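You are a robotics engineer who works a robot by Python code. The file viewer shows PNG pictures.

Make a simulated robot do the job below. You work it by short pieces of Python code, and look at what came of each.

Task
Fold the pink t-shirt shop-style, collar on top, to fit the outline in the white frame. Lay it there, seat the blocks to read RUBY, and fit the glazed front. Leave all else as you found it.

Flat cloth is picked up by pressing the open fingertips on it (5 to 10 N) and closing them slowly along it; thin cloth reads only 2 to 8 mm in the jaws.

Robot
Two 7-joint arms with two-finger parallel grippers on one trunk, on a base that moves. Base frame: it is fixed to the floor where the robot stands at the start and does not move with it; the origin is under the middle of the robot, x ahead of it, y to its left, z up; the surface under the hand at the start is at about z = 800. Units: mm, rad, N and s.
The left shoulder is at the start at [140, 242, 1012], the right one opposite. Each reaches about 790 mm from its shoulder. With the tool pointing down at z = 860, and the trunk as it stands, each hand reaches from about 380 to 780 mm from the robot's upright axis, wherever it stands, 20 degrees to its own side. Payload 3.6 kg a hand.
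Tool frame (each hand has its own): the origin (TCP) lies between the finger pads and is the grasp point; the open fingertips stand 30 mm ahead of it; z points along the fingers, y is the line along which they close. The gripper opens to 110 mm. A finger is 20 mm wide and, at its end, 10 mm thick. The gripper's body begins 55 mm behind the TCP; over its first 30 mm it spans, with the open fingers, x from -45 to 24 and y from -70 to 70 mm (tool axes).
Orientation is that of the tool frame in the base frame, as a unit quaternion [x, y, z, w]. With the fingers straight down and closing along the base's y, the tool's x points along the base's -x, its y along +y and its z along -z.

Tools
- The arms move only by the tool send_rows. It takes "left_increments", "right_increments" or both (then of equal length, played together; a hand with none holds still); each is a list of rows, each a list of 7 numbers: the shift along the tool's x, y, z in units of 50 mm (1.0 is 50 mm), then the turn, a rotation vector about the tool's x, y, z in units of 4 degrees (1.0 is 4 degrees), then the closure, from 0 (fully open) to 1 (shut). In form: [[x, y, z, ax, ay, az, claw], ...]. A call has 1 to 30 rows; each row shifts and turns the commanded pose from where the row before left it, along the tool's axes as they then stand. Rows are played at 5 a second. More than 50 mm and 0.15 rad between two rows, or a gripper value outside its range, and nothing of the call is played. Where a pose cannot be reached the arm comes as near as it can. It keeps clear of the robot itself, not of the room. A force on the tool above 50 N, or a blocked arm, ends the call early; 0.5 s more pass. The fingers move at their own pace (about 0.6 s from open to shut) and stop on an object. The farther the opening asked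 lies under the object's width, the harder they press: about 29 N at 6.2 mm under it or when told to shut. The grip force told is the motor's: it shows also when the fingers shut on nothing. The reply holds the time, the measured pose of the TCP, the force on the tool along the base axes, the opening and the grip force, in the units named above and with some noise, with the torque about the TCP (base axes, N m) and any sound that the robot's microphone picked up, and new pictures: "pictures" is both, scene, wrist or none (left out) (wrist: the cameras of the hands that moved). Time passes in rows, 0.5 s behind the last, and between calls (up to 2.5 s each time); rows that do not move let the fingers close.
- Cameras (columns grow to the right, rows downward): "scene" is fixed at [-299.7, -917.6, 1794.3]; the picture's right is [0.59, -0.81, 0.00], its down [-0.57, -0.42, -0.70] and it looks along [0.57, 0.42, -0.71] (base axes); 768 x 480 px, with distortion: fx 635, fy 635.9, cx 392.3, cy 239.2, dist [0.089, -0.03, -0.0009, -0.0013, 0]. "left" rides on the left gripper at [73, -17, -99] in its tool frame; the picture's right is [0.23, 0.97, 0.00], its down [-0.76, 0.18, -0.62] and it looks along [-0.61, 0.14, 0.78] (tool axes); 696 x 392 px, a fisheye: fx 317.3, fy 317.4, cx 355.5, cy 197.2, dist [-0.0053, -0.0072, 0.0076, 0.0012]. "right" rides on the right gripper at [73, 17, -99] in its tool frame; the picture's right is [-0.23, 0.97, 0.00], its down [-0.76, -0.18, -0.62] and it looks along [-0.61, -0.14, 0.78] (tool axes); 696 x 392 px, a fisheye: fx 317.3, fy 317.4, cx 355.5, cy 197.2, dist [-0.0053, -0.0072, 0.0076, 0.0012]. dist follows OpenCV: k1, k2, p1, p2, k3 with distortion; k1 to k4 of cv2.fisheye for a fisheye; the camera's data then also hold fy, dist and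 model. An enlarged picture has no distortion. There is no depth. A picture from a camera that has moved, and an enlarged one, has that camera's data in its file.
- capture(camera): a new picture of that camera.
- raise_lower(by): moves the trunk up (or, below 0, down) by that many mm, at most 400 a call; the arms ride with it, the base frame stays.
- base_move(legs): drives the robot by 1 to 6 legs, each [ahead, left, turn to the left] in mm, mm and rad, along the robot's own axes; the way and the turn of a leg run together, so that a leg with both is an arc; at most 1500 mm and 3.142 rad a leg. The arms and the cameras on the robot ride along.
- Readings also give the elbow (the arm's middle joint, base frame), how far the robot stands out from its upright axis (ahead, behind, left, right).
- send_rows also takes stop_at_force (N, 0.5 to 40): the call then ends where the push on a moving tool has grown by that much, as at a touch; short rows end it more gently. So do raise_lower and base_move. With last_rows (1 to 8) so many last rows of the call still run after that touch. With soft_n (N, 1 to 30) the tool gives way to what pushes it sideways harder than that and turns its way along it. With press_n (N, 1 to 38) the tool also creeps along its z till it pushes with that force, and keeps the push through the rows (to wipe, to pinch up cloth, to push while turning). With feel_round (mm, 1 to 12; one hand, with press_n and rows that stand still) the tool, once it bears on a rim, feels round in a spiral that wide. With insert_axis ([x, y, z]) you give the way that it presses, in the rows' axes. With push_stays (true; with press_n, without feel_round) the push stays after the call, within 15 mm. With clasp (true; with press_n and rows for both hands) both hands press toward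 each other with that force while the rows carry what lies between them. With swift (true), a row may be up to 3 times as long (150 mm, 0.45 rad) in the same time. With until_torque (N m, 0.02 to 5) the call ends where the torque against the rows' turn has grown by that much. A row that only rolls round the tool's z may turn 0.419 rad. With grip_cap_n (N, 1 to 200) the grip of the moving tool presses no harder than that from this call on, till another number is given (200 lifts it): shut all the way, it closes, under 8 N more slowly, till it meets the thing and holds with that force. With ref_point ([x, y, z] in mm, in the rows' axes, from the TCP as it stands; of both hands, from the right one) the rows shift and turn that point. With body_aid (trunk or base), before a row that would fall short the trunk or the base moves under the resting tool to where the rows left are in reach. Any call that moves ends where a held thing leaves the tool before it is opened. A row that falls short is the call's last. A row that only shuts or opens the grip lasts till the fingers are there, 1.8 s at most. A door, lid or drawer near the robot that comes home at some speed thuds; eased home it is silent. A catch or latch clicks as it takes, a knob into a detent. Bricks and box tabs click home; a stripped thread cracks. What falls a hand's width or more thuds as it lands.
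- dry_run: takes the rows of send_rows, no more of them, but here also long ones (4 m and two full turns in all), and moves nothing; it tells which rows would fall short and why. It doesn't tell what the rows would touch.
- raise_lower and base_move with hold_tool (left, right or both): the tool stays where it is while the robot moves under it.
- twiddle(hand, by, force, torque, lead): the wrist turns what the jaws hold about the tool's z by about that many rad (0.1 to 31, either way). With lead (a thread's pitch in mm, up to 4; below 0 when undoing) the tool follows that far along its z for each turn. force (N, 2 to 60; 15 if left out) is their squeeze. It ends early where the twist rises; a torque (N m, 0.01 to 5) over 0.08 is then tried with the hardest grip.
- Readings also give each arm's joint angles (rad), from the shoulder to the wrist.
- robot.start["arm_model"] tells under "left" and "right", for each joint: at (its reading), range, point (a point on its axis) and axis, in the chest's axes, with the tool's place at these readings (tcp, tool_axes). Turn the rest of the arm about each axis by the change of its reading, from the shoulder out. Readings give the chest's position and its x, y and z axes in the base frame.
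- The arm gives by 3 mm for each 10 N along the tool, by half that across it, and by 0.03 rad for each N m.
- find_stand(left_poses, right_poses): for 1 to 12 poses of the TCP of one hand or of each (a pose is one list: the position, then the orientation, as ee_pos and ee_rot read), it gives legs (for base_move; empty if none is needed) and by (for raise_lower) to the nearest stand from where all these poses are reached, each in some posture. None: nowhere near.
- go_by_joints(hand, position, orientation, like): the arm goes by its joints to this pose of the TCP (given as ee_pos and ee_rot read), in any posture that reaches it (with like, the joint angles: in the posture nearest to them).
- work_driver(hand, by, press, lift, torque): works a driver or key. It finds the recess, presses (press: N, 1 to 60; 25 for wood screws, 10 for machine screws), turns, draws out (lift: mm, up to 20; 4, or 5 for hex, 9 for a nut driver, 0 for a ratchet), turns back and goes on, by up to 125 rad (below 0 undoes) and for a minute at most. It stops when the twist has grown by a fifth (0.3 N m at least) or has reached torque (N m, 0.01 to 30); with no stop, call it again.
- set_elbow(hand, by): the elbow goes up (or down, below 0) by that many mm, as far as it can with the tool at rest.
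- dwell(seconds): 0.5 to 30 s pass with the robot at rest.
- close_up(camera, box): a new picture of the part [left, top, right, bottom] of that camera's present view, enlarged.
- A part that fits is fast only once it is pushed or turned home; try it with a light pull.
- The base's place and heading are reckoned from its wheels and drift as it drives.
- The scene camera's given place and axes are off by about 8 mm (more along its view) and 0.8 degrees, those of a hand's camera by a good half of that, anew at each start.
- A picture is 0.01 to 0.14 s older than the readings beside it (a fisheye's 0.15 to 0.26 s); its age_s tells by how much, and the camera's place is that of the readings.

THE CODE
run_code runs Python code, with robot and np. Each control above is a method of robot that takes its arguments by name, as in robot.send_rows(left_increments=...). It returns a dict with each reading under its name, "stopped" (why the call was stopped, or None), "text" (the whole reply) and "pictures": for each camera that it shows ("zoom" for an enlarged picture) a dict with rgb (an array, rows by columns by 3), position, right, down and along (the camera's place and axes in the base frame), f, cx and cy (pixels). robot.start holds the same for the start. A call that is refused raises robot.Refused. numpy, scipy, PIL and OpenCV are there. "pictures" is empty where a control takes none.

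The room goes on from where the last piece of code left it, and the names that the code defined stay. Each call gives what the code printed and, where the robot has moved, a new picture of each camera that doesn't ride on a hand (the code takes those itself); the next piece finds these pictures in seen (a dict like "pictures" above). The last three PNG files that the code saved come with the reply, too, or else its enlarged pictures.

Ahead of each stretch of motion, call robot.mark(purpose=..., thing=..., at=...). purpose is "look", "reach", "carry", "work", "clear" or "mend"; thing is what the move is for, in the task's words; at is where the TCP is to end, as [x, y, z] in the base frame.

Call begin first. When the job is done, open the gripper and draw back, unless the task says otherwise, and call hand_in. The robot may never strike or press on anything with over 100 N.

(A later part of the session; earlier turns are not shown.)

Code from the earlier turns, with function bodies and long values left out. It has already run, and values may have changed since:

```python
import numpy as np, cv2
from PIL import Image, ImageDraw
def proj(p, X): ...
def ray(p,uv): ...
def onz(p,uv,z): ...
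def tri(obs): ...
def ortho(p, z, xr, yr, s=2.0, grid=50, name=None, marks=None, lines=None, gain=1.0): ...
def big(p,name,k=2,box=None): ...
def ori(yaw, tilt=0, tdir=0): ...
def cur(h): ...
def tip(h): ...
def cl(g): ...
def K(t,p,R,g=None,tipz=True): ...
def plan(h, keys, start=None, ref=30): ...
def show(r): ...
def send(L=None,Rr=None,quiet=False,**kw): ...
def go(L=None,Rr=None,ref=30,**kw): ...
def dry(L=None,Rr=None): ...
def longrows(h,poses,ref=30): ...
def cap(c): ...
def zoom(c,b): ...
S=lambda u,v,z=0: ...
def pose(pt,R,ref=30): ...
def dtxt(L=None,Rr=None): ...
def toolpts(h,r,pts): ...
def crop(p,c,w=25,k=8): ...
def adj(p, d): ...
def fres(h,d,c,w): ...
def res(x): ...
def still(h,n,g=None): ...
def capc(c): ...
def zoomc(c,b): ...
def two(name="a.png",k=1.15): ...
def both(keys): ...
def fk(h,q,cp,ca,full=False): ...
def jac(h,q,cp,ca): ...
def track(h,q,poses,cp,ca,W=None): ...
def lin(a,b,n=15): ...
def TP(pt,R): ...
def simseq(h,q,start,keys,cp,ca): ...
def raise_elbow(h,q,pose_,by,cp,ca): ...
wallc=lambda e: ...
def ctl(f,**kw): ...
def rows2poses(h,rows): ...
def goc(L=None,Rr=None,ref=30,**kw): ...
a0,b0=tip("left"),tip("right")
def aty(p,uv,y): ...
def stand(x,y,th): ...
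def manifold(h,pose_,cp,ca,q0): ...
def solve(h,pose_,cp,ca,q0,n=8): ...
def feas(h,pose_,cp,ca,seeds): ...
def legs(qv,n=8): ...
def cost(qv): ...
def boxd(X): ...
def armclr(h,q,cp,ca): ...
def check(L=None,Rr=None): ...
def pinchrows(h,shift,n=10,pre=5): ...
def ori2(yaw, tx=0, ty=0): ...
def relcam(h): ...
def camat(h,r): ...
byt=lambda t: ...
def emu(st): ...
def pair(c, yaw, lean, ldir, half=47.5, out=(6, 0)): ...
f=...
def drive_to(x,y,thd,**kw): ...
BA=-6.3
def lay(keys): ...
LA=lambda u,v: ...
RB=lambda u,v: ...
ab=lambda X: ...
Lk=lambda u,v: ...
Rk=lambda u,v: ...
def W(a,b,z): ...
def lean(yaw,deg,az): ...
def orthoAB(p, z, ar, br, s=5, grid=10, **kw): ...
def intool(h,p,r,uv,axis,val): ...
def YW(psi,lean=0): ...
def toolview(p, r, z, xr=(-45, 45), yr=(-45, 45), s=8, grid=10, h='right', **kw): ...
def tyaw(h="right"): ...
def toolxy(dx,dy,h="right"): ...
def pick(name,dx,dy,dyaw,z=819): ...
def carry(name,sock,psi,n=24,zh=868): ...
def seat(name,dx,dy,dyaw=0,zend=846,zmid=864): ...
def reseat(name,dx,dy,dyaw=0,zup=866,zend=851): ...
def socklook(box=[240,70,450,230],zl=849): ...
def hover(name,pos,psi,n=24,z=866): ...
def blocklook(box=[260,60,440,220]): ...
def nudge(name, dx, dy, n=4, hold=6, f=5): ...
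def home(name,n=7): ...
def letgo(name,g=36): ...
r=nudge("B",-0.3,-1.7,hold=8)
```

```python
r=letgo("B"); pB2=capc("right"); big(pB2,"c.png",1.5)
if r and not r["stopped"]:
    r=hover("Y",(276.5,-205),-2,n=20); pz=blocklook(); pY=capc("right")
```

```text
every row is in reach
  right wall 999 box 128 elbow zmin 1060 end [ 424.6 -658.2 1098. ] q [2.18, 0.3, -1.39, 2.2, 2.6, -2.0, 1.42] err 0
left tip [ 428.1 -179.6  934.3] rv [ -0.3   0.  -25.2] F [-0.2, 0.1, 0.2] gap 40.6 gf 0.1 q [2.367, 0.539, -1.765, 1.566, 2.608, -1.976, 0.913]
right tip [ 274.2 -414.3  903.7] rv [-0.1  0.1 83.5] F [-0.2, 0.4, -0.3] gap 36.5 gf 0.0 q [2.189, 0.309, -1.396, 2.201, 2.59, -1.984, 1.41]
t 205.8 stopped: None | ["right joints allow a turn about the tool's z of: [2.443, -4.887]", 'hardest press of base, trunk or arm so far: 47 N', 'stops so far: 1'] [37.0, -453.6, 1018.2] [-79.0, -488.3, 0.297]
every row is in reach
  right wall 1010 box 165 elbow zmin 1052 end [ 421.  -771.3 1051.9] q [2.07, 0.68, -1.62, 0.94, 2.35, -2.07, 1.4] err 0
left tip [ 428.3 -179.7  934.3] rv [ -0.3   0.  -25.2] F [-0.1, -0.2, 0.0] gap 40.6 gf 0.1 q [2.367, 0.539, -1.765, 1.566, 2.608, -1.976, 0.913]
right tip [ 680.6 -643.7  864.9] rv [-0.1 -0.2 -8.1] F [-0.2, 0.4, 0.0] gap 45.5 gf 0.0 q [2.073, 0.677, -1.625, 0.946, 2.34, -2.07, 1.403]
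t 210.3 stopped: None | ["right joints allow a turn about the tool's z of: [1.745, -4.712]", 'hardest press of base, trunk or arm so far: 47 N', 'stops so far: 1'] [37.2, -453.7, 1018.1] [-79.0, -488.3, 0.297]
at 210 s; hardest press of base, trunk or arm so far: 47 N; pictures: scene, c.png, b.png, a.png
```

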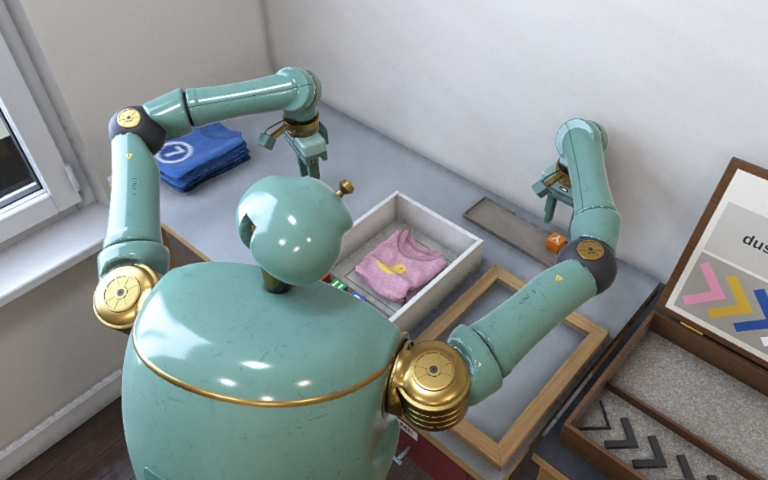

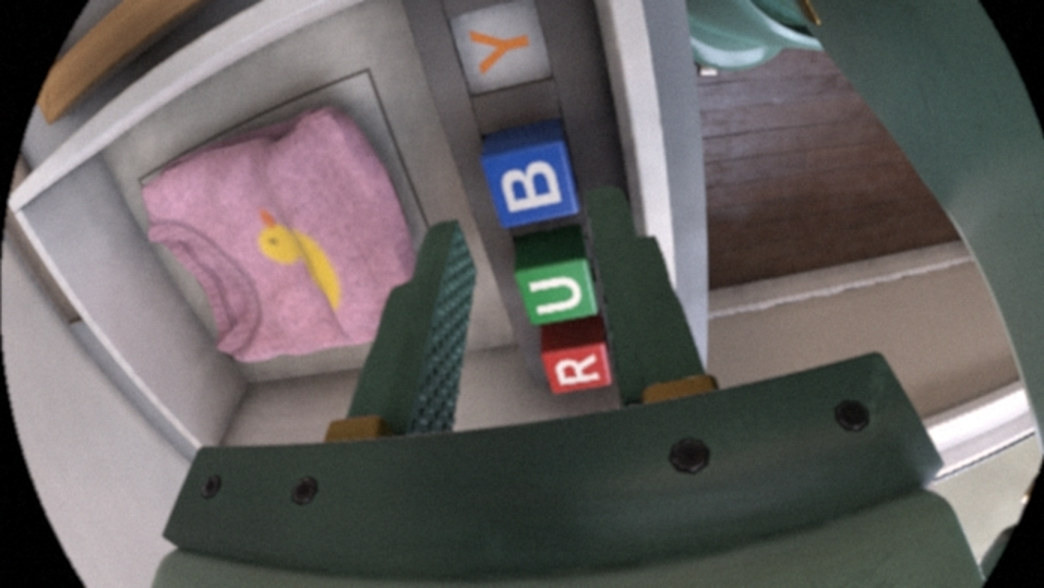

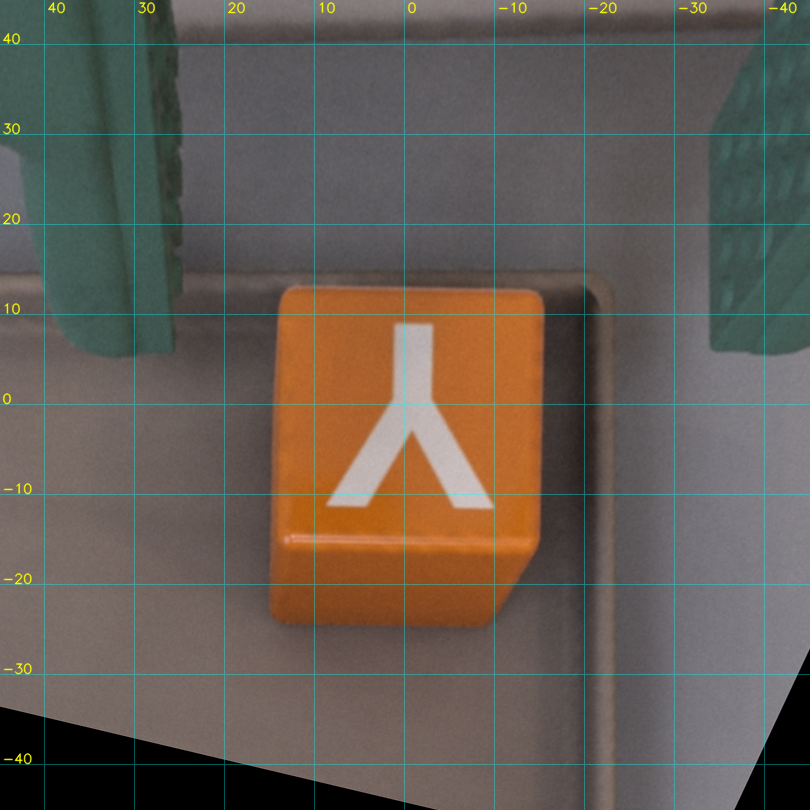

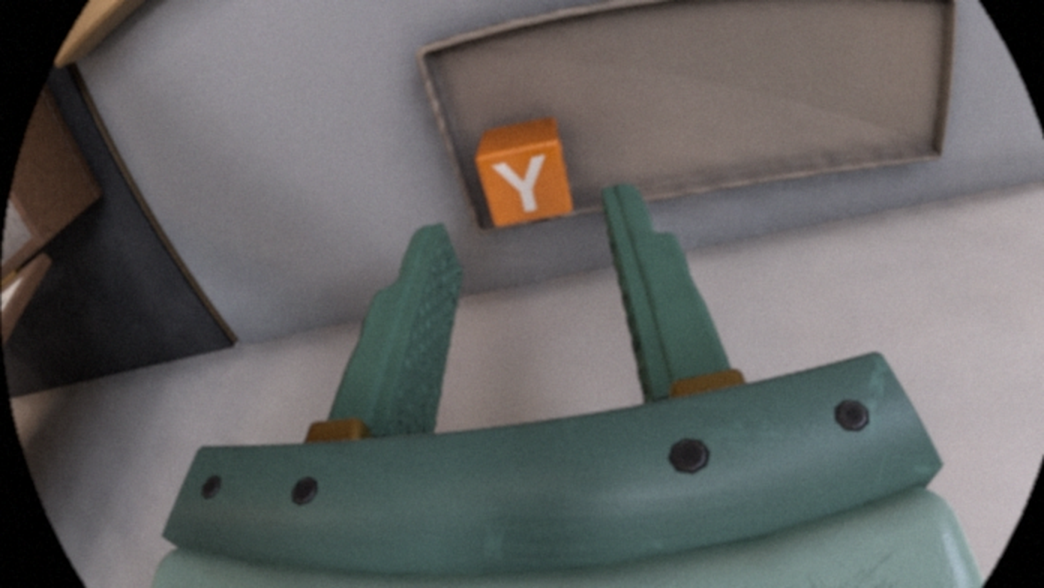

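```python
r=pick("Y",-1.0,-0.5,-1.1,z=820)
if r:
    print("picked at",ab(tip("right")))
    t=tip("right"); y0=tyaw(); y1=BA+180; a0=ab(t); sock=(-151.3,-69.0); f=lambda u:ori(y0+(y1-y0)*u)
    robot.mark(purpose="carry",thing="block Y",at=[float(x) for x in W(*sock,888)])
    r=goc(None,[(4,W(a0[0]-12,a0[1]+2,875),f(.05)),(11,W(a0[0]-120,a0[1]+35,922),f(.35)),(24,W(sock[0]+40,sock[1]-6,914),f(.9)),(30,W(*sock,871),f(1))])
    if r: 
        print(ab(tip("right"))); pz=socklook(); pY2=capc("right"); big(pY2,"a.png",1.5)
```

```text
every row is in reach
  right wall 1117 box 159 elbow zmin 1030 end [ 422.  -775.6 1029.7] q [1.99, 0.7, -1.62, 0.98, 2.26, -1.95, 1.37] err 0
left tip [ 428.3 -179.7  934.3] rv [ -0.3   0.  -25.2] F [0.1, -0.1, 0.0] gap 40.6 gf 0.0 q [2.367, 0.539, -1.765, 1.566, 2.608, -1.976, 0.913]
right tip [ 679.  -643.4  820.7] rv [ 0.1  0.2 -9.1] F [0.0, 0.2, -0.2] gap 29.0 gf 26.6 q [1.99, 0.698, -1.613, 0.979, 2.264, -1.967, 1.377]
t 213.5 stopped: None | ["right joints allow a turn about the tool's z of: [1.745, -4.712]", 'hardest press of base, trunk or arm so far: 47 N', 'stops so far: 1'] [37.2, -453.7, 1018.1] [-79.0, -488.3, 0.297]
picked at [ 276.  -203.4  820.7]
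Traceback (most recent call last):
  File "code85", line 6, in <module>
    r=goc(None,[(4,W(a0[0]-12,a0[1]+2,875),f(.05)),(11,W(a0[0]-120,a0[1]+35,922),f(.35)),(24,W(sock[0]+40,sock[1]-6,914),f(.9)),(30,W(*sock,871),f(1))])
  File "code25", line 17, in goc
    a=plan("left",L,ref=ref)[0] if L else None; b=plan("right",Rr,ref=ref)[0] if Rr else None
                                                  ~~~~^^^^^^^^^^^^^^^^^^^^
AssertionError: ('right', 7, np.float64(19.955281719880304), np.float64(0.15597256644387456))
at 214 s; hardest press of base, trunk or arm so far: 47 N; pictures: scene
```

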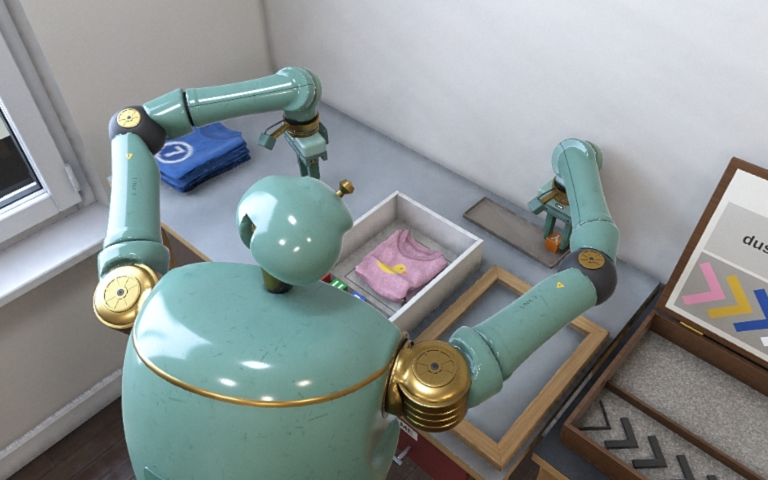

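```python
keys=[(2,W(a0[0]-2,a0[1],842),f(.004)),(4,W(a0[0]-14,a0[1]+2,875),f(.06)),(11,W(a0[0]-120,a0[1]+35,922),f(.35)),(24,W(sock[0]+40,sock[1]-6,914),f(.9)),(27,W(sock[0]+7,sock[1]-1,892),f(.985)),(30,W(*sock,871),f(1))]
rows,_=plan("right",keys); print([round(np.linalg.norm(w[3:6])*4,1) for w in rows])
robot.mark(purpose="carry",thing="block Y",at=[float(x) for x in W(*sock,888)])
r=goc(None,keys)
if r: 
    print(ab(tip("right"))); pz=socklook(); pY2=capc("right"); big(pY2,"a.png",1.5)
```

```text
[np.float64(0.2), np.float64(0.6), np.float64(3.8), np.float64(6.4), np.float64(6.3), np.float64(7.1), np.float64(7.6), np.float64(8.0), np.float64(8.1), np.float64(8.1), np.float64(7.8), np.float64(7.8), np.float64(8.0), np.float64(8.2), np.float64(8.3), np.float64(8.3), np.float64(8.3), np.float64(8.2), np.float64(8.0), np.float64(7.8), np.float64(7.5), np.float64(7.1), np.float64(6.7), np.float64(6.2), np.float64(6.3), np.float64(5.8), np.float64(3.4), np.float64(1.4), np.float64(1.0), np.float64(0.4)]
every row is in reach
  right wall 1026 box 111 elbow zmin 1004 end [ 437.5 -681.5 1003.6] q [1.85, 0.39, -1.19, 2.4, 2.68, -2.36, 0.18] err 0
left tip [ 428.2 -179.6  934.3] rv [ -0.3   0.  -25.2] F [0.0, -0.3, -0.1] gap 40.6 gf 0.0 q [2.365, 0.539, -1.765, 1.566, 2.608, -1.976, 0.913]
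right tip [ 269.  -462.6  870.6] rv [ -0.   -0.3 173.6] F [-0.1, 0.2, -0.2] gap 29.0 gf 26.9 q [1.93, 0.412, -1.255, 2.403, 2.608, -2.215, 0.068]
t 219.8 stopped: None | ["right joints allow a turn about the tool's z of: [3.84, -3.316]", 'hardest press of base, trunk or arm so far: 47 N', 'stops so far: 1'] [37.0, -453.6, 1018.3] [-79.0, -488.3, 0.297]
[-151.4  -68.6  870.6]
at 220 s; hardest press of base, trunk or arm so far: 47 N; pictures: scene, b.png, a.png
```

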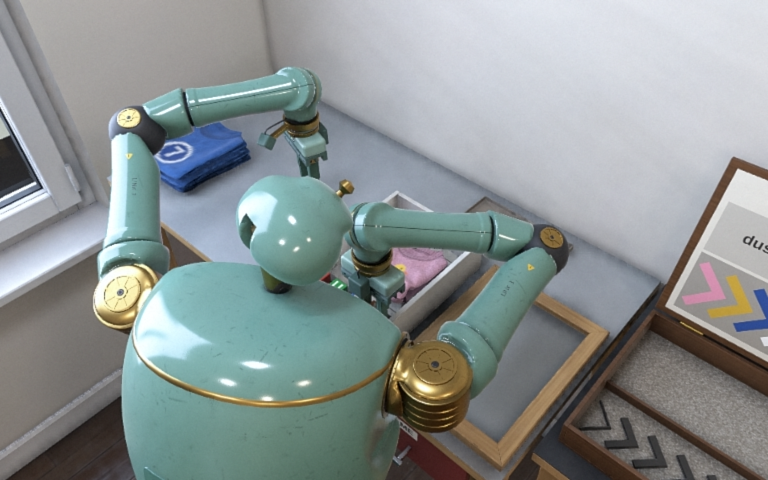

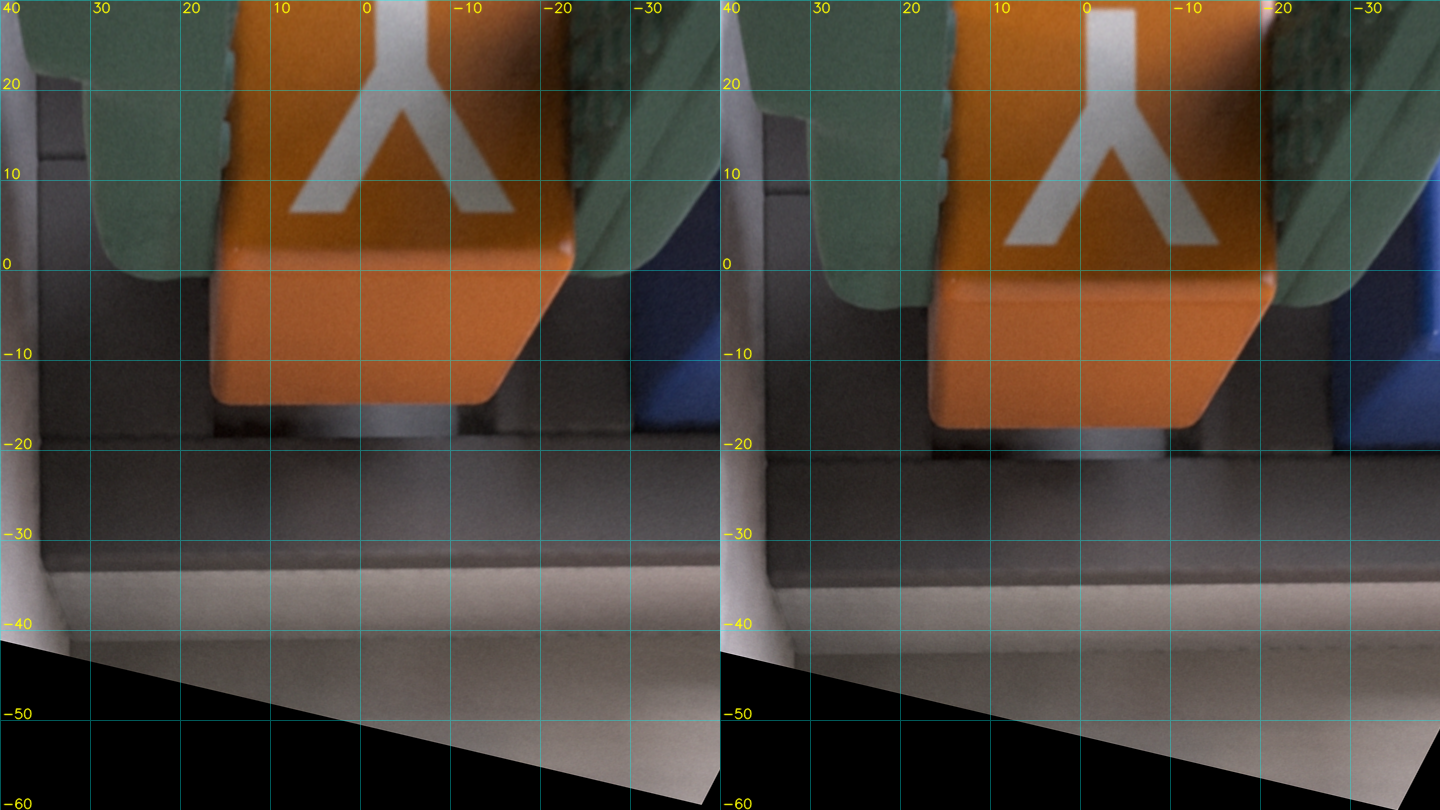

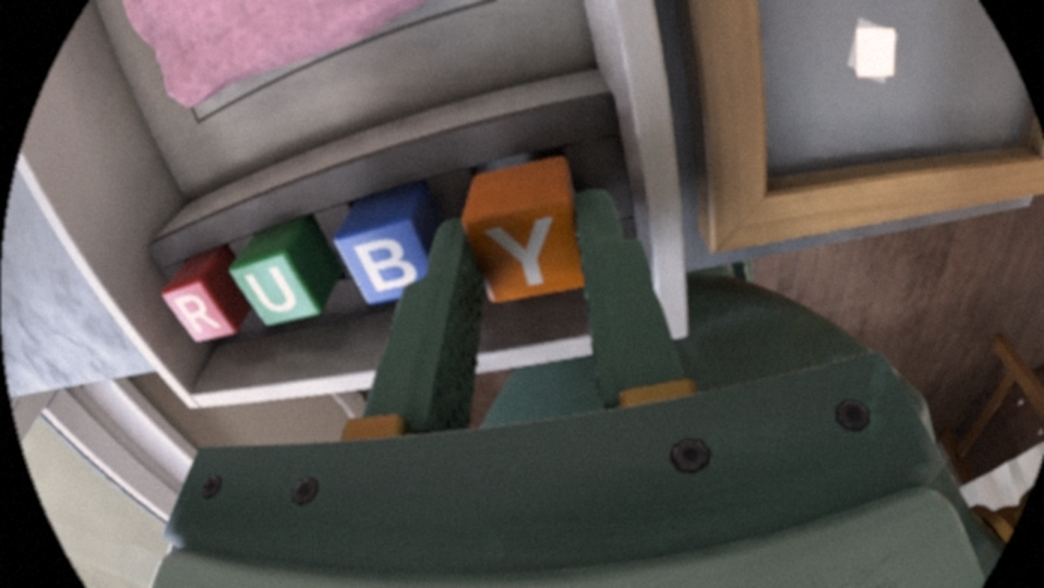

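```python
r=seat("Y",1.0,-1.1,0.4,zend=854,zmid=867.5)
print(ab(tip("right"))); pz=socklook()
```

```text
left tip [ 428.1 -179.6  934.2] rv [ -0.3   0.  -25.2] F [-0.4, -0.1, -0.1] gap 40.6 gf 0.0 q [2.363, 0.539, -1.765, 1.566, 2.606, -1.974, 0.913]
right tip [ 268.5 -461.2  858.8] rv [ -0.5   0.2 174.2] F [0.5, 1.0, 1.6] gap 29.0 gf 27.1 q [1.883, 0.398, -1.267, 2.412, 2.576, -2.246, 0.091]
t 222.4 stopped: stopped in row 10 (right hand): the force on the tool changed by as much as was asked; the commanded pose now lies on the row's line, as far along as the tool got | ["right joints allow a turn about the tool's z of: [3.84, -3.316]", 'hardest press of base, trunk or arm so far: 47 N', 'stops so far: 1', "stopped in row 10 (right hand): the force on the tool changed by as much as was asked; the commanded pose now lies on the row's line, as far along as the tool got"] [36.9, -453.4, 1018.8] [-79.0, -488.2, 0.297]
[-152.1  -67.3  858.8]
at 222 s; hardest press of base, trunk or arm so far: 47 N; pictures: scene, b.png
```

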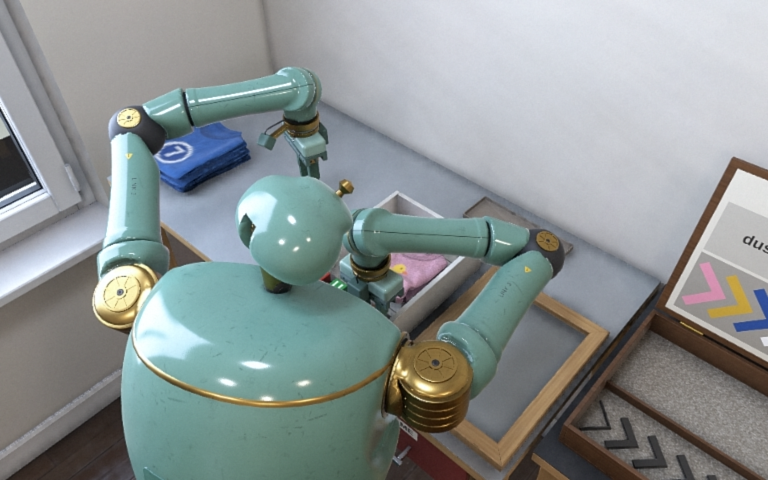

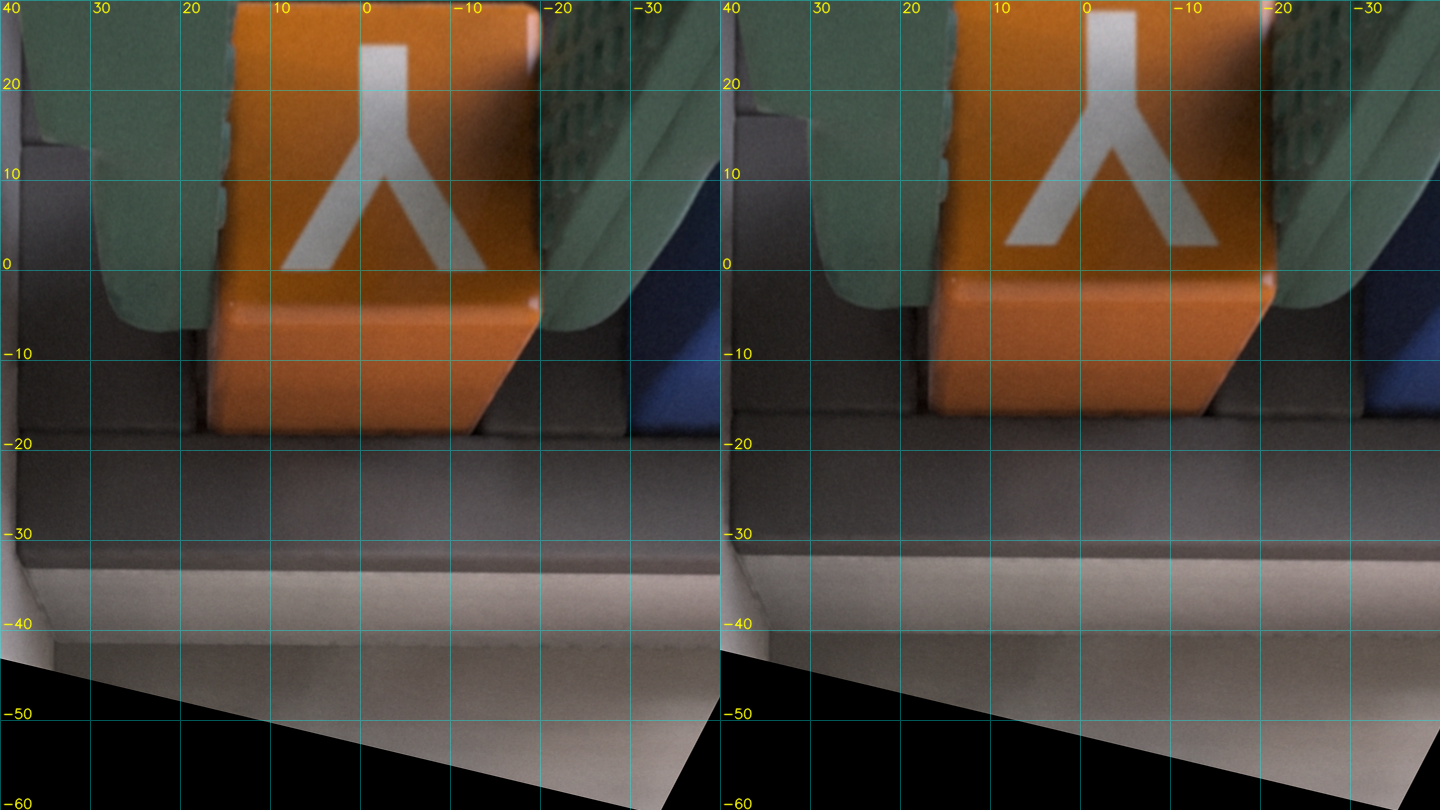

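```python
r=letgo("Y",35.5); pY3=capc("right"); big(pY3,"a.png",2)
zs=zoom("scene",[380,230,640,480]); Image.fromarray(zs["rgb"]).save("b.png"); print(zs["rgb"].shape)
zr=zoomc("right",[420,0,696,200]); Image.fromarray(zr["rgb"]).save("c.png")
```

```text
every row is in reach
  right wall 1030 box 111 elbow zmin 1012 end [ 434.3 -686.3 1054.7] q [2.02, 0.4, -1.21, 2.36, 2.73, -2.24, 0.07] err 0
left tip [ 428.1 -179.7  934.3] rv [ -0.3   0.  -25.2] F [-0.3, -0.1, 0.0] gap 40.6 gf 0.0 q [2.363, 0.539, -1.765, 1.566, 2.606, -1.974, 0.913]
right tip [ 268.6 -461.3  904.7] rv [  0.2   0.5 174.2] F [-0.1, 0.5, -0.3] gap 35.4 gf 0.0 q [2.03, 0.401, -1.215, 2.351, 2.73, -2.222, 0.051]
t 224.2 stopped: None | ["right joints allow a turn about the tool's z of: [3.84, -3.142]", 'hardest press of base, trunk or arm so far: 47 N', 'stops so far: 1'] [36.9, -453.5, 1018.8] [-79.0, -488.2, 0.297]
(480, 768, 3)
at 224 s; hardest press of base, trunk or arm so far: 47 N; pictures: scene, a.png, b.png, c.png
```

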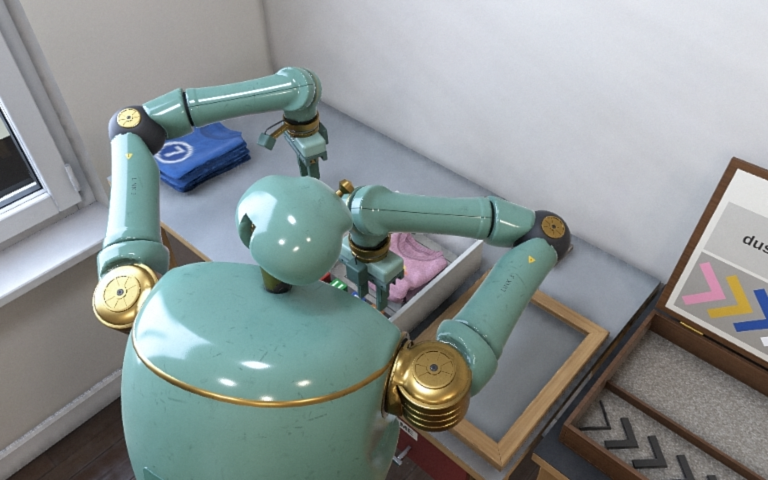

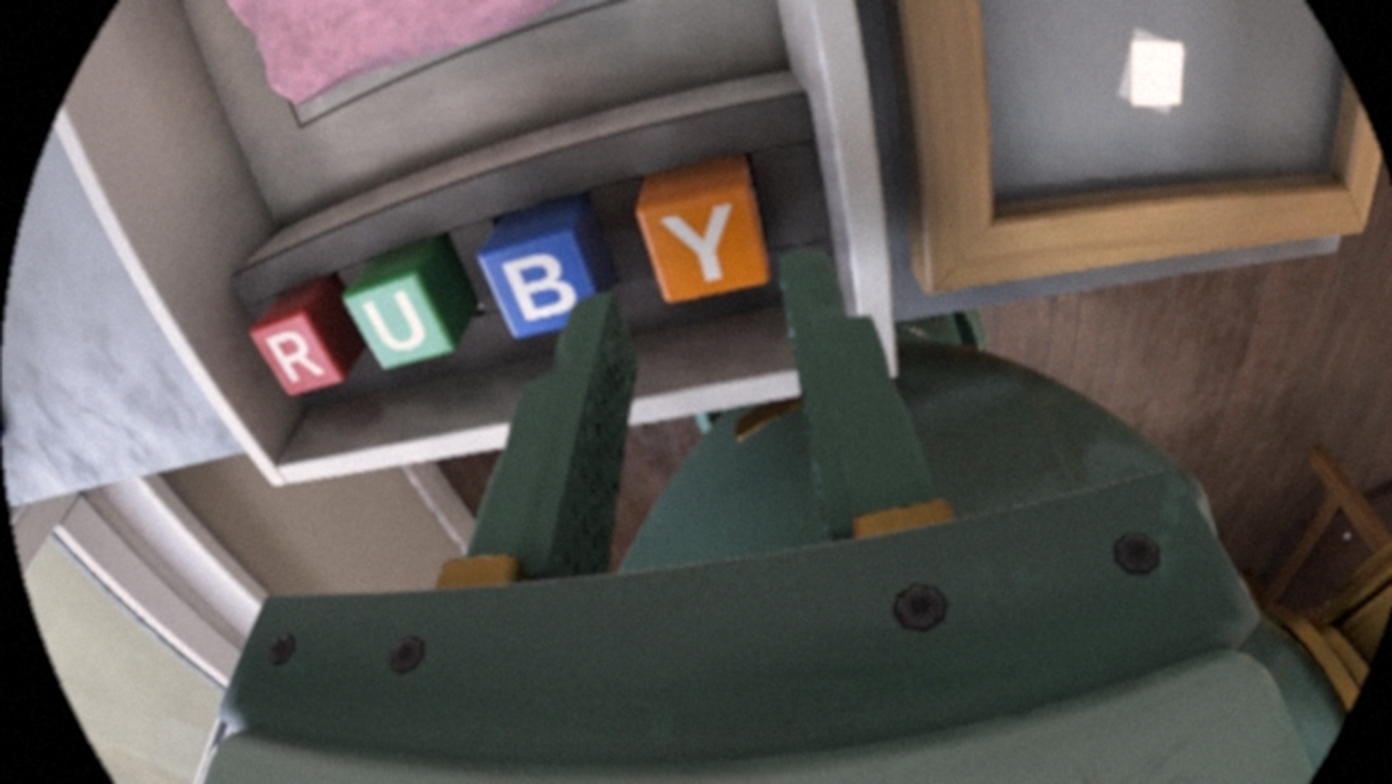

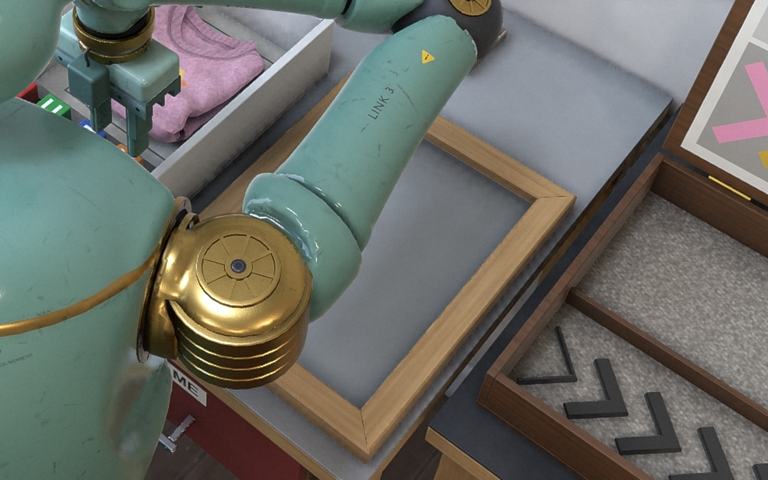

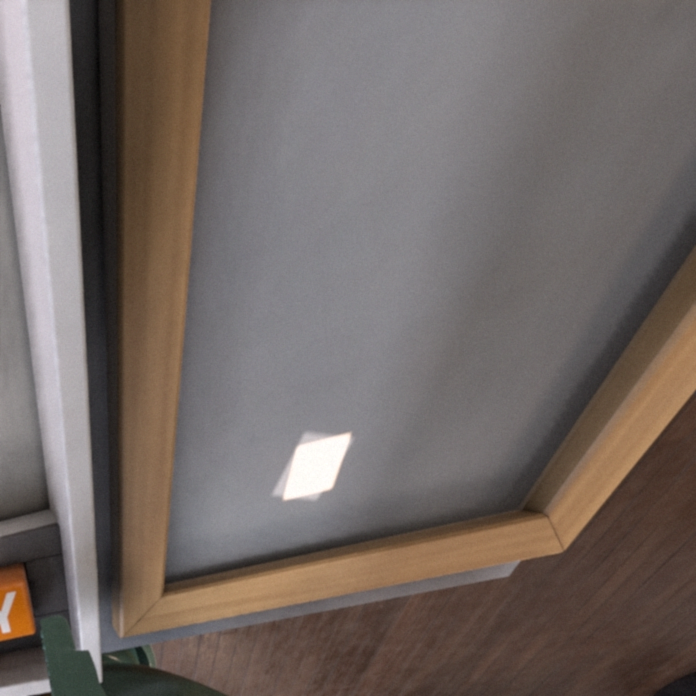

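```python
z1=zoomc("right",[420,60,560,200]); z2=zoomc("right",[600,30,696,150]); 
Image.fromarray(np.hstack([z1["rgb"],z2["rgb"]])).save("a.png"); print(z1["rgb"].shape,z2["rgb"].shape)
s1=zoom("scene",[465,420,545,480]); s2=zoom("scene",[560,300,630,360])
Image.fromarray(np.hstack([s1["rgb"],s2["rgb"]])).save("b.png")
pl=capc("left"); big(pl,"c.png",1.6)
```

```text
(696, 696, 3) (696, 696, 3)
at 224 s; hardest press of base, trunk or arm so far: 47 N; pictures: a.png, b.png, c.png
```

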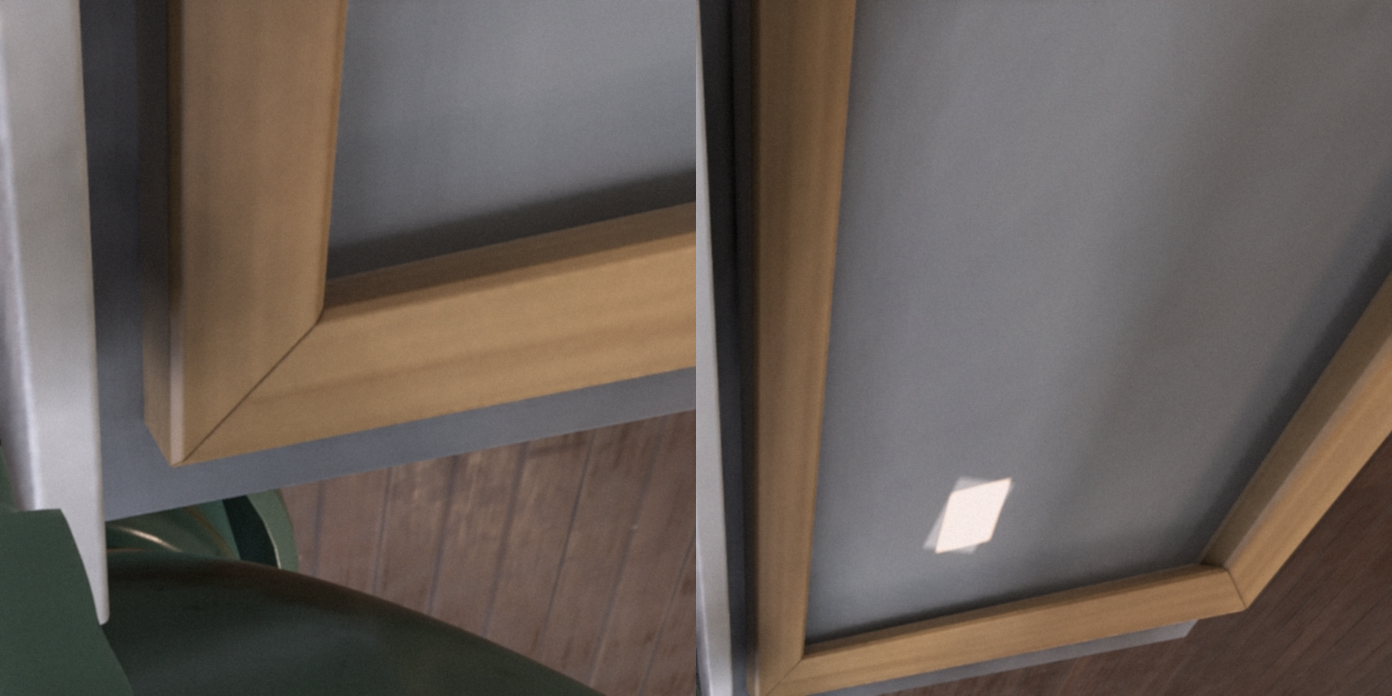

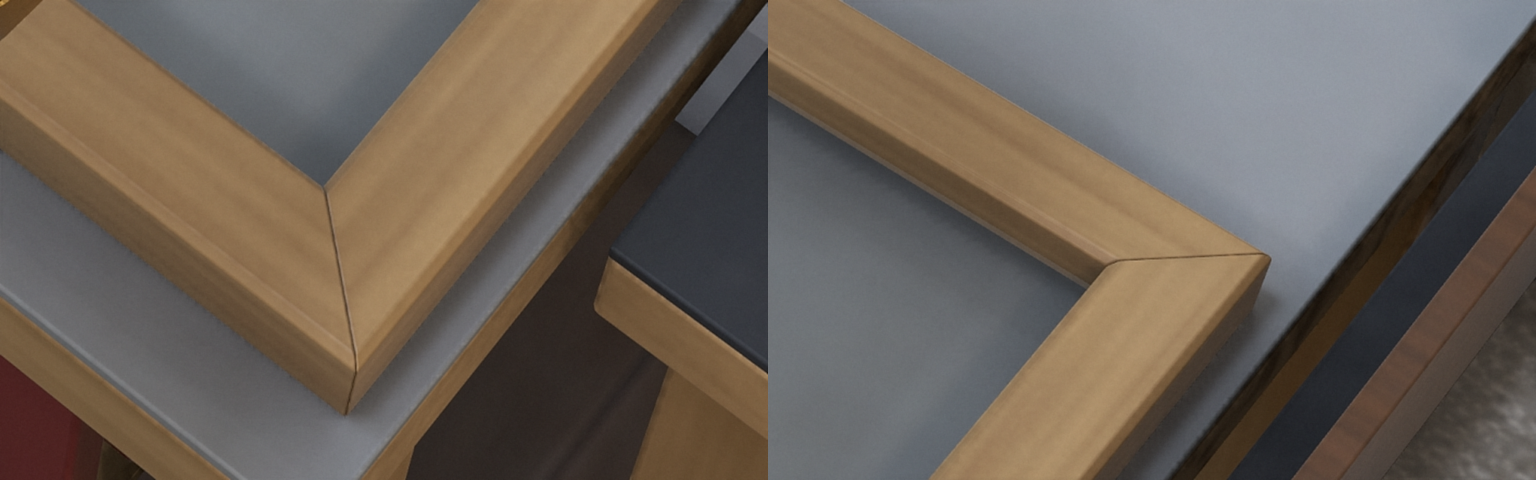

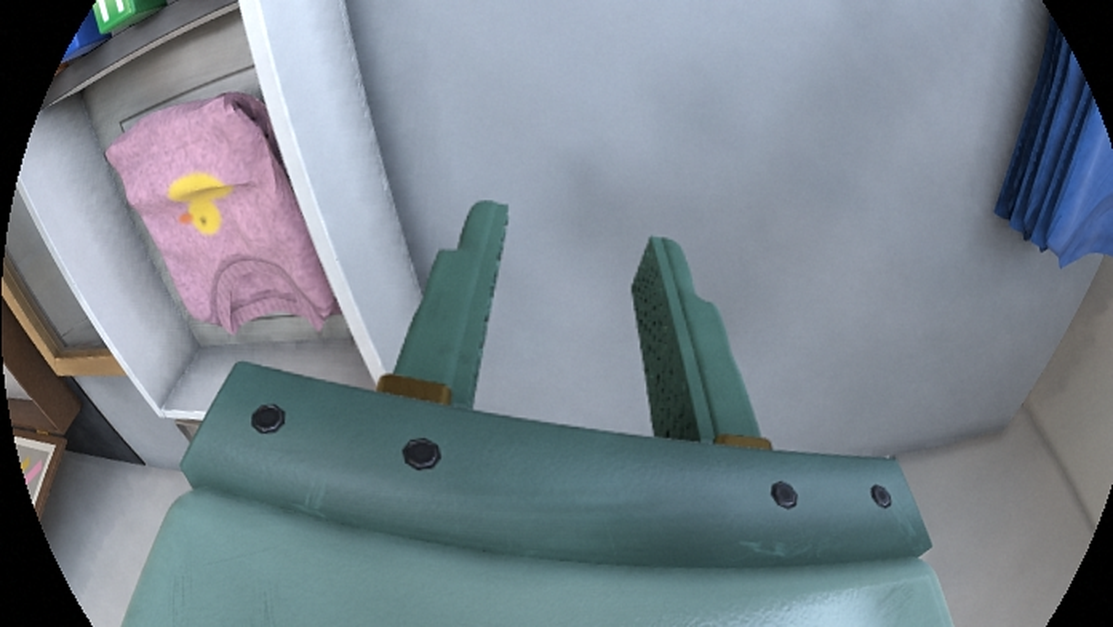

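```python
def height(p,uvb,uvt,zb=801):
    B=onz(p,uvb,zb); o,w=ray(p,uvt); s=((B[:2]-o[:2])@w[:2])/(w[:2]@w[:2]); T=o+w*s; return ab(B),ab(T)
print("near-left",height(z1,(146,422),(176,464)))
print("near-right scene",height(s1,(346,415),(356,368)))
print("far-right scene",height(s2,(487,306),(503,257)))
for zt in (820,823,826,829):
    print(zt,"NL",ab(onz(z1,(176,464),zt)),"NLi",ab(onz(z1,(323,315),zt)),"NR",ab(onz(z2,(1246-696,609),zt)),"NRi",ab(onz(z2,(1226-696,569),zt)))
    print("   sc NR",ab(onz(s1,(356,368),zt)),"NRi",ab(onz(s1,(326,189),zt)),"FR",ab(onz(s2,(503,256),zt)),"FRi",ab(onz(s2,(338,264),zt)))
print(tri([(z2,(1246-696,609)),(s1,(356,368))]),tri([(z2,(1226-696,569)),(s1,(326,189))]))
Image.fromarray(np.hstack([orthoAB(z2,825,(-260,60),(-440,-100),2.6,grid=20),orthoAB(z1,825,(-230,-130),(-230,-110),8.32,grid=10)[:832]])).save("a.png")
```

```text
near-left (array([-210., -142.,  801.]), array([-209.6, -142.9,  820.9]))
near-right scene (array([-209.2, -400.1,  801. ]), array([-209.3, -399.7,  821.3]))
far-right scene (array([ 141.9, -397.5,  801. ]), array([ 141.7, -396.8,  819.8]))
820 NL [-210.2 -143.2  820. ] NLi [-183.9 -170.5  820. ] NR [-210.3 -408.1  820. ] NRi [-184.  -381.6  820. ]
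   sc NR [-208.8 -399.4  820. ] NRi [-181.9 -372.8  820. ] FR [ 141.9 -396.6  820. ] FRi [ 113.7 -369.2  820. ]
823 NL [-208.3 -142.4  823. ] NLi [-182.3 -169.3  823. ] NR [-208.5 -403.5  823. ] NRi [-182.4 -377.3  823. ]
   sc NR [-210.2 -400.   823. ] NRi [-183.4 -373.5  823. ] FR [ 139.4 -397.2  823. ] FRi [ 111.3 -369.9  823. ]
826 NL [-206.4 -141.5  826. ] NLi [-180.8 -168.1  826. ] NR [-206.6 -398.8  826. ] NRi [-180.9 -373.1  826. ]
   sc NR [-211.6 -400.5  826. ] NRi [-184.9 -374.1  826. ] FR [ 136.9 -397.8  826. ] FRi [ 108.9 -370.5  826. ]
829 NL [-204.5 -140.7  829. ] NLi [-179.3 -166.9  829. ] NR [-204.7 -394.2  829. ] NRi [-179.4 -368.8  829. ]
   sc NR [-213.  -401.1  829. ] NRi [-186.4 -374.8  829. ] FR [ 134.4 -398.4  829. ] FRi [ 106.5 -371.2  829. ]
(array([ 175.3, -786.5,  823.7]), [1.6, 1.6]) (array([ 204.3, -763. ,  824.2]), [1.4, 1.4])
at 224 s; hardest press of base, trunk or arm so far: 47 N; pictures: a.png
```

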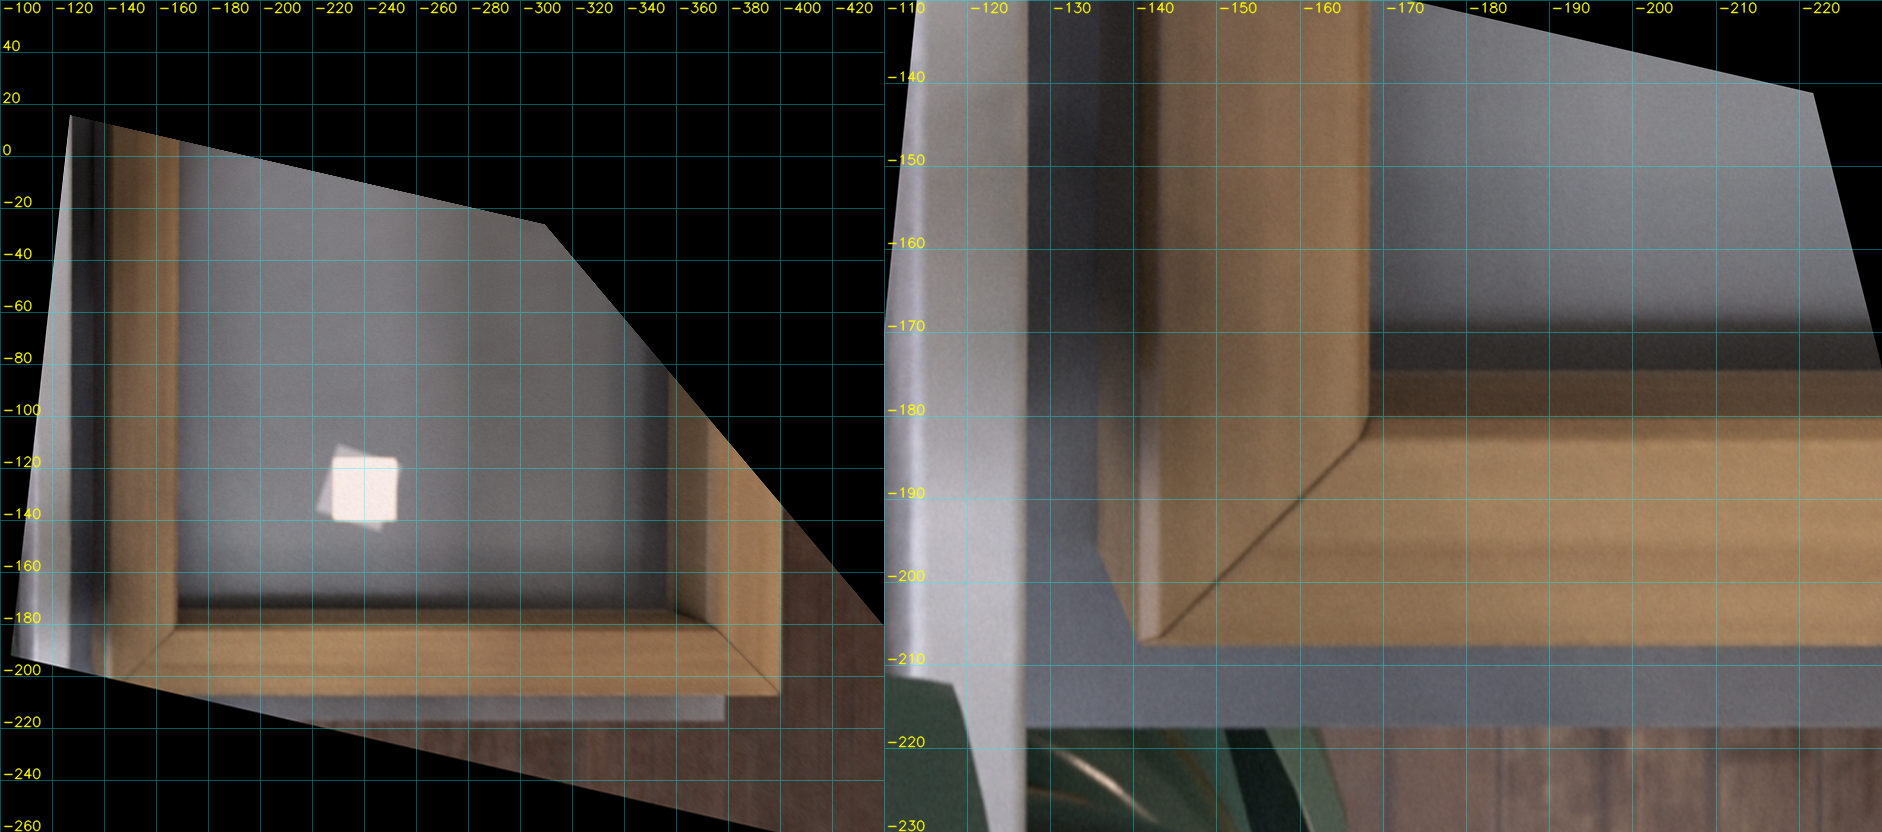

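```python
z3=zoomc("right",[380,100,500,220]); z4=zoomc("right",[80,170,200,290])
Image.fromarray(np.hstack([z3["rgb"],z4["rgb"]])).save("a.png")
Image.fromarray(np.hstack([orthoAB(pY3,881,(-230,-60),(-150,150),4.5,grid=10)])).save("b.png")
s3=zoom("scene",[370,230,500,345]); Image.fromarray(s3["rgb"]).resize((1536,960),Image.LANCZOS).save("c.png")
```

```text
at 224 s; hardest press of base, trunk or arm so far: 47 N; pictures: a.png, b.png, c.png
```

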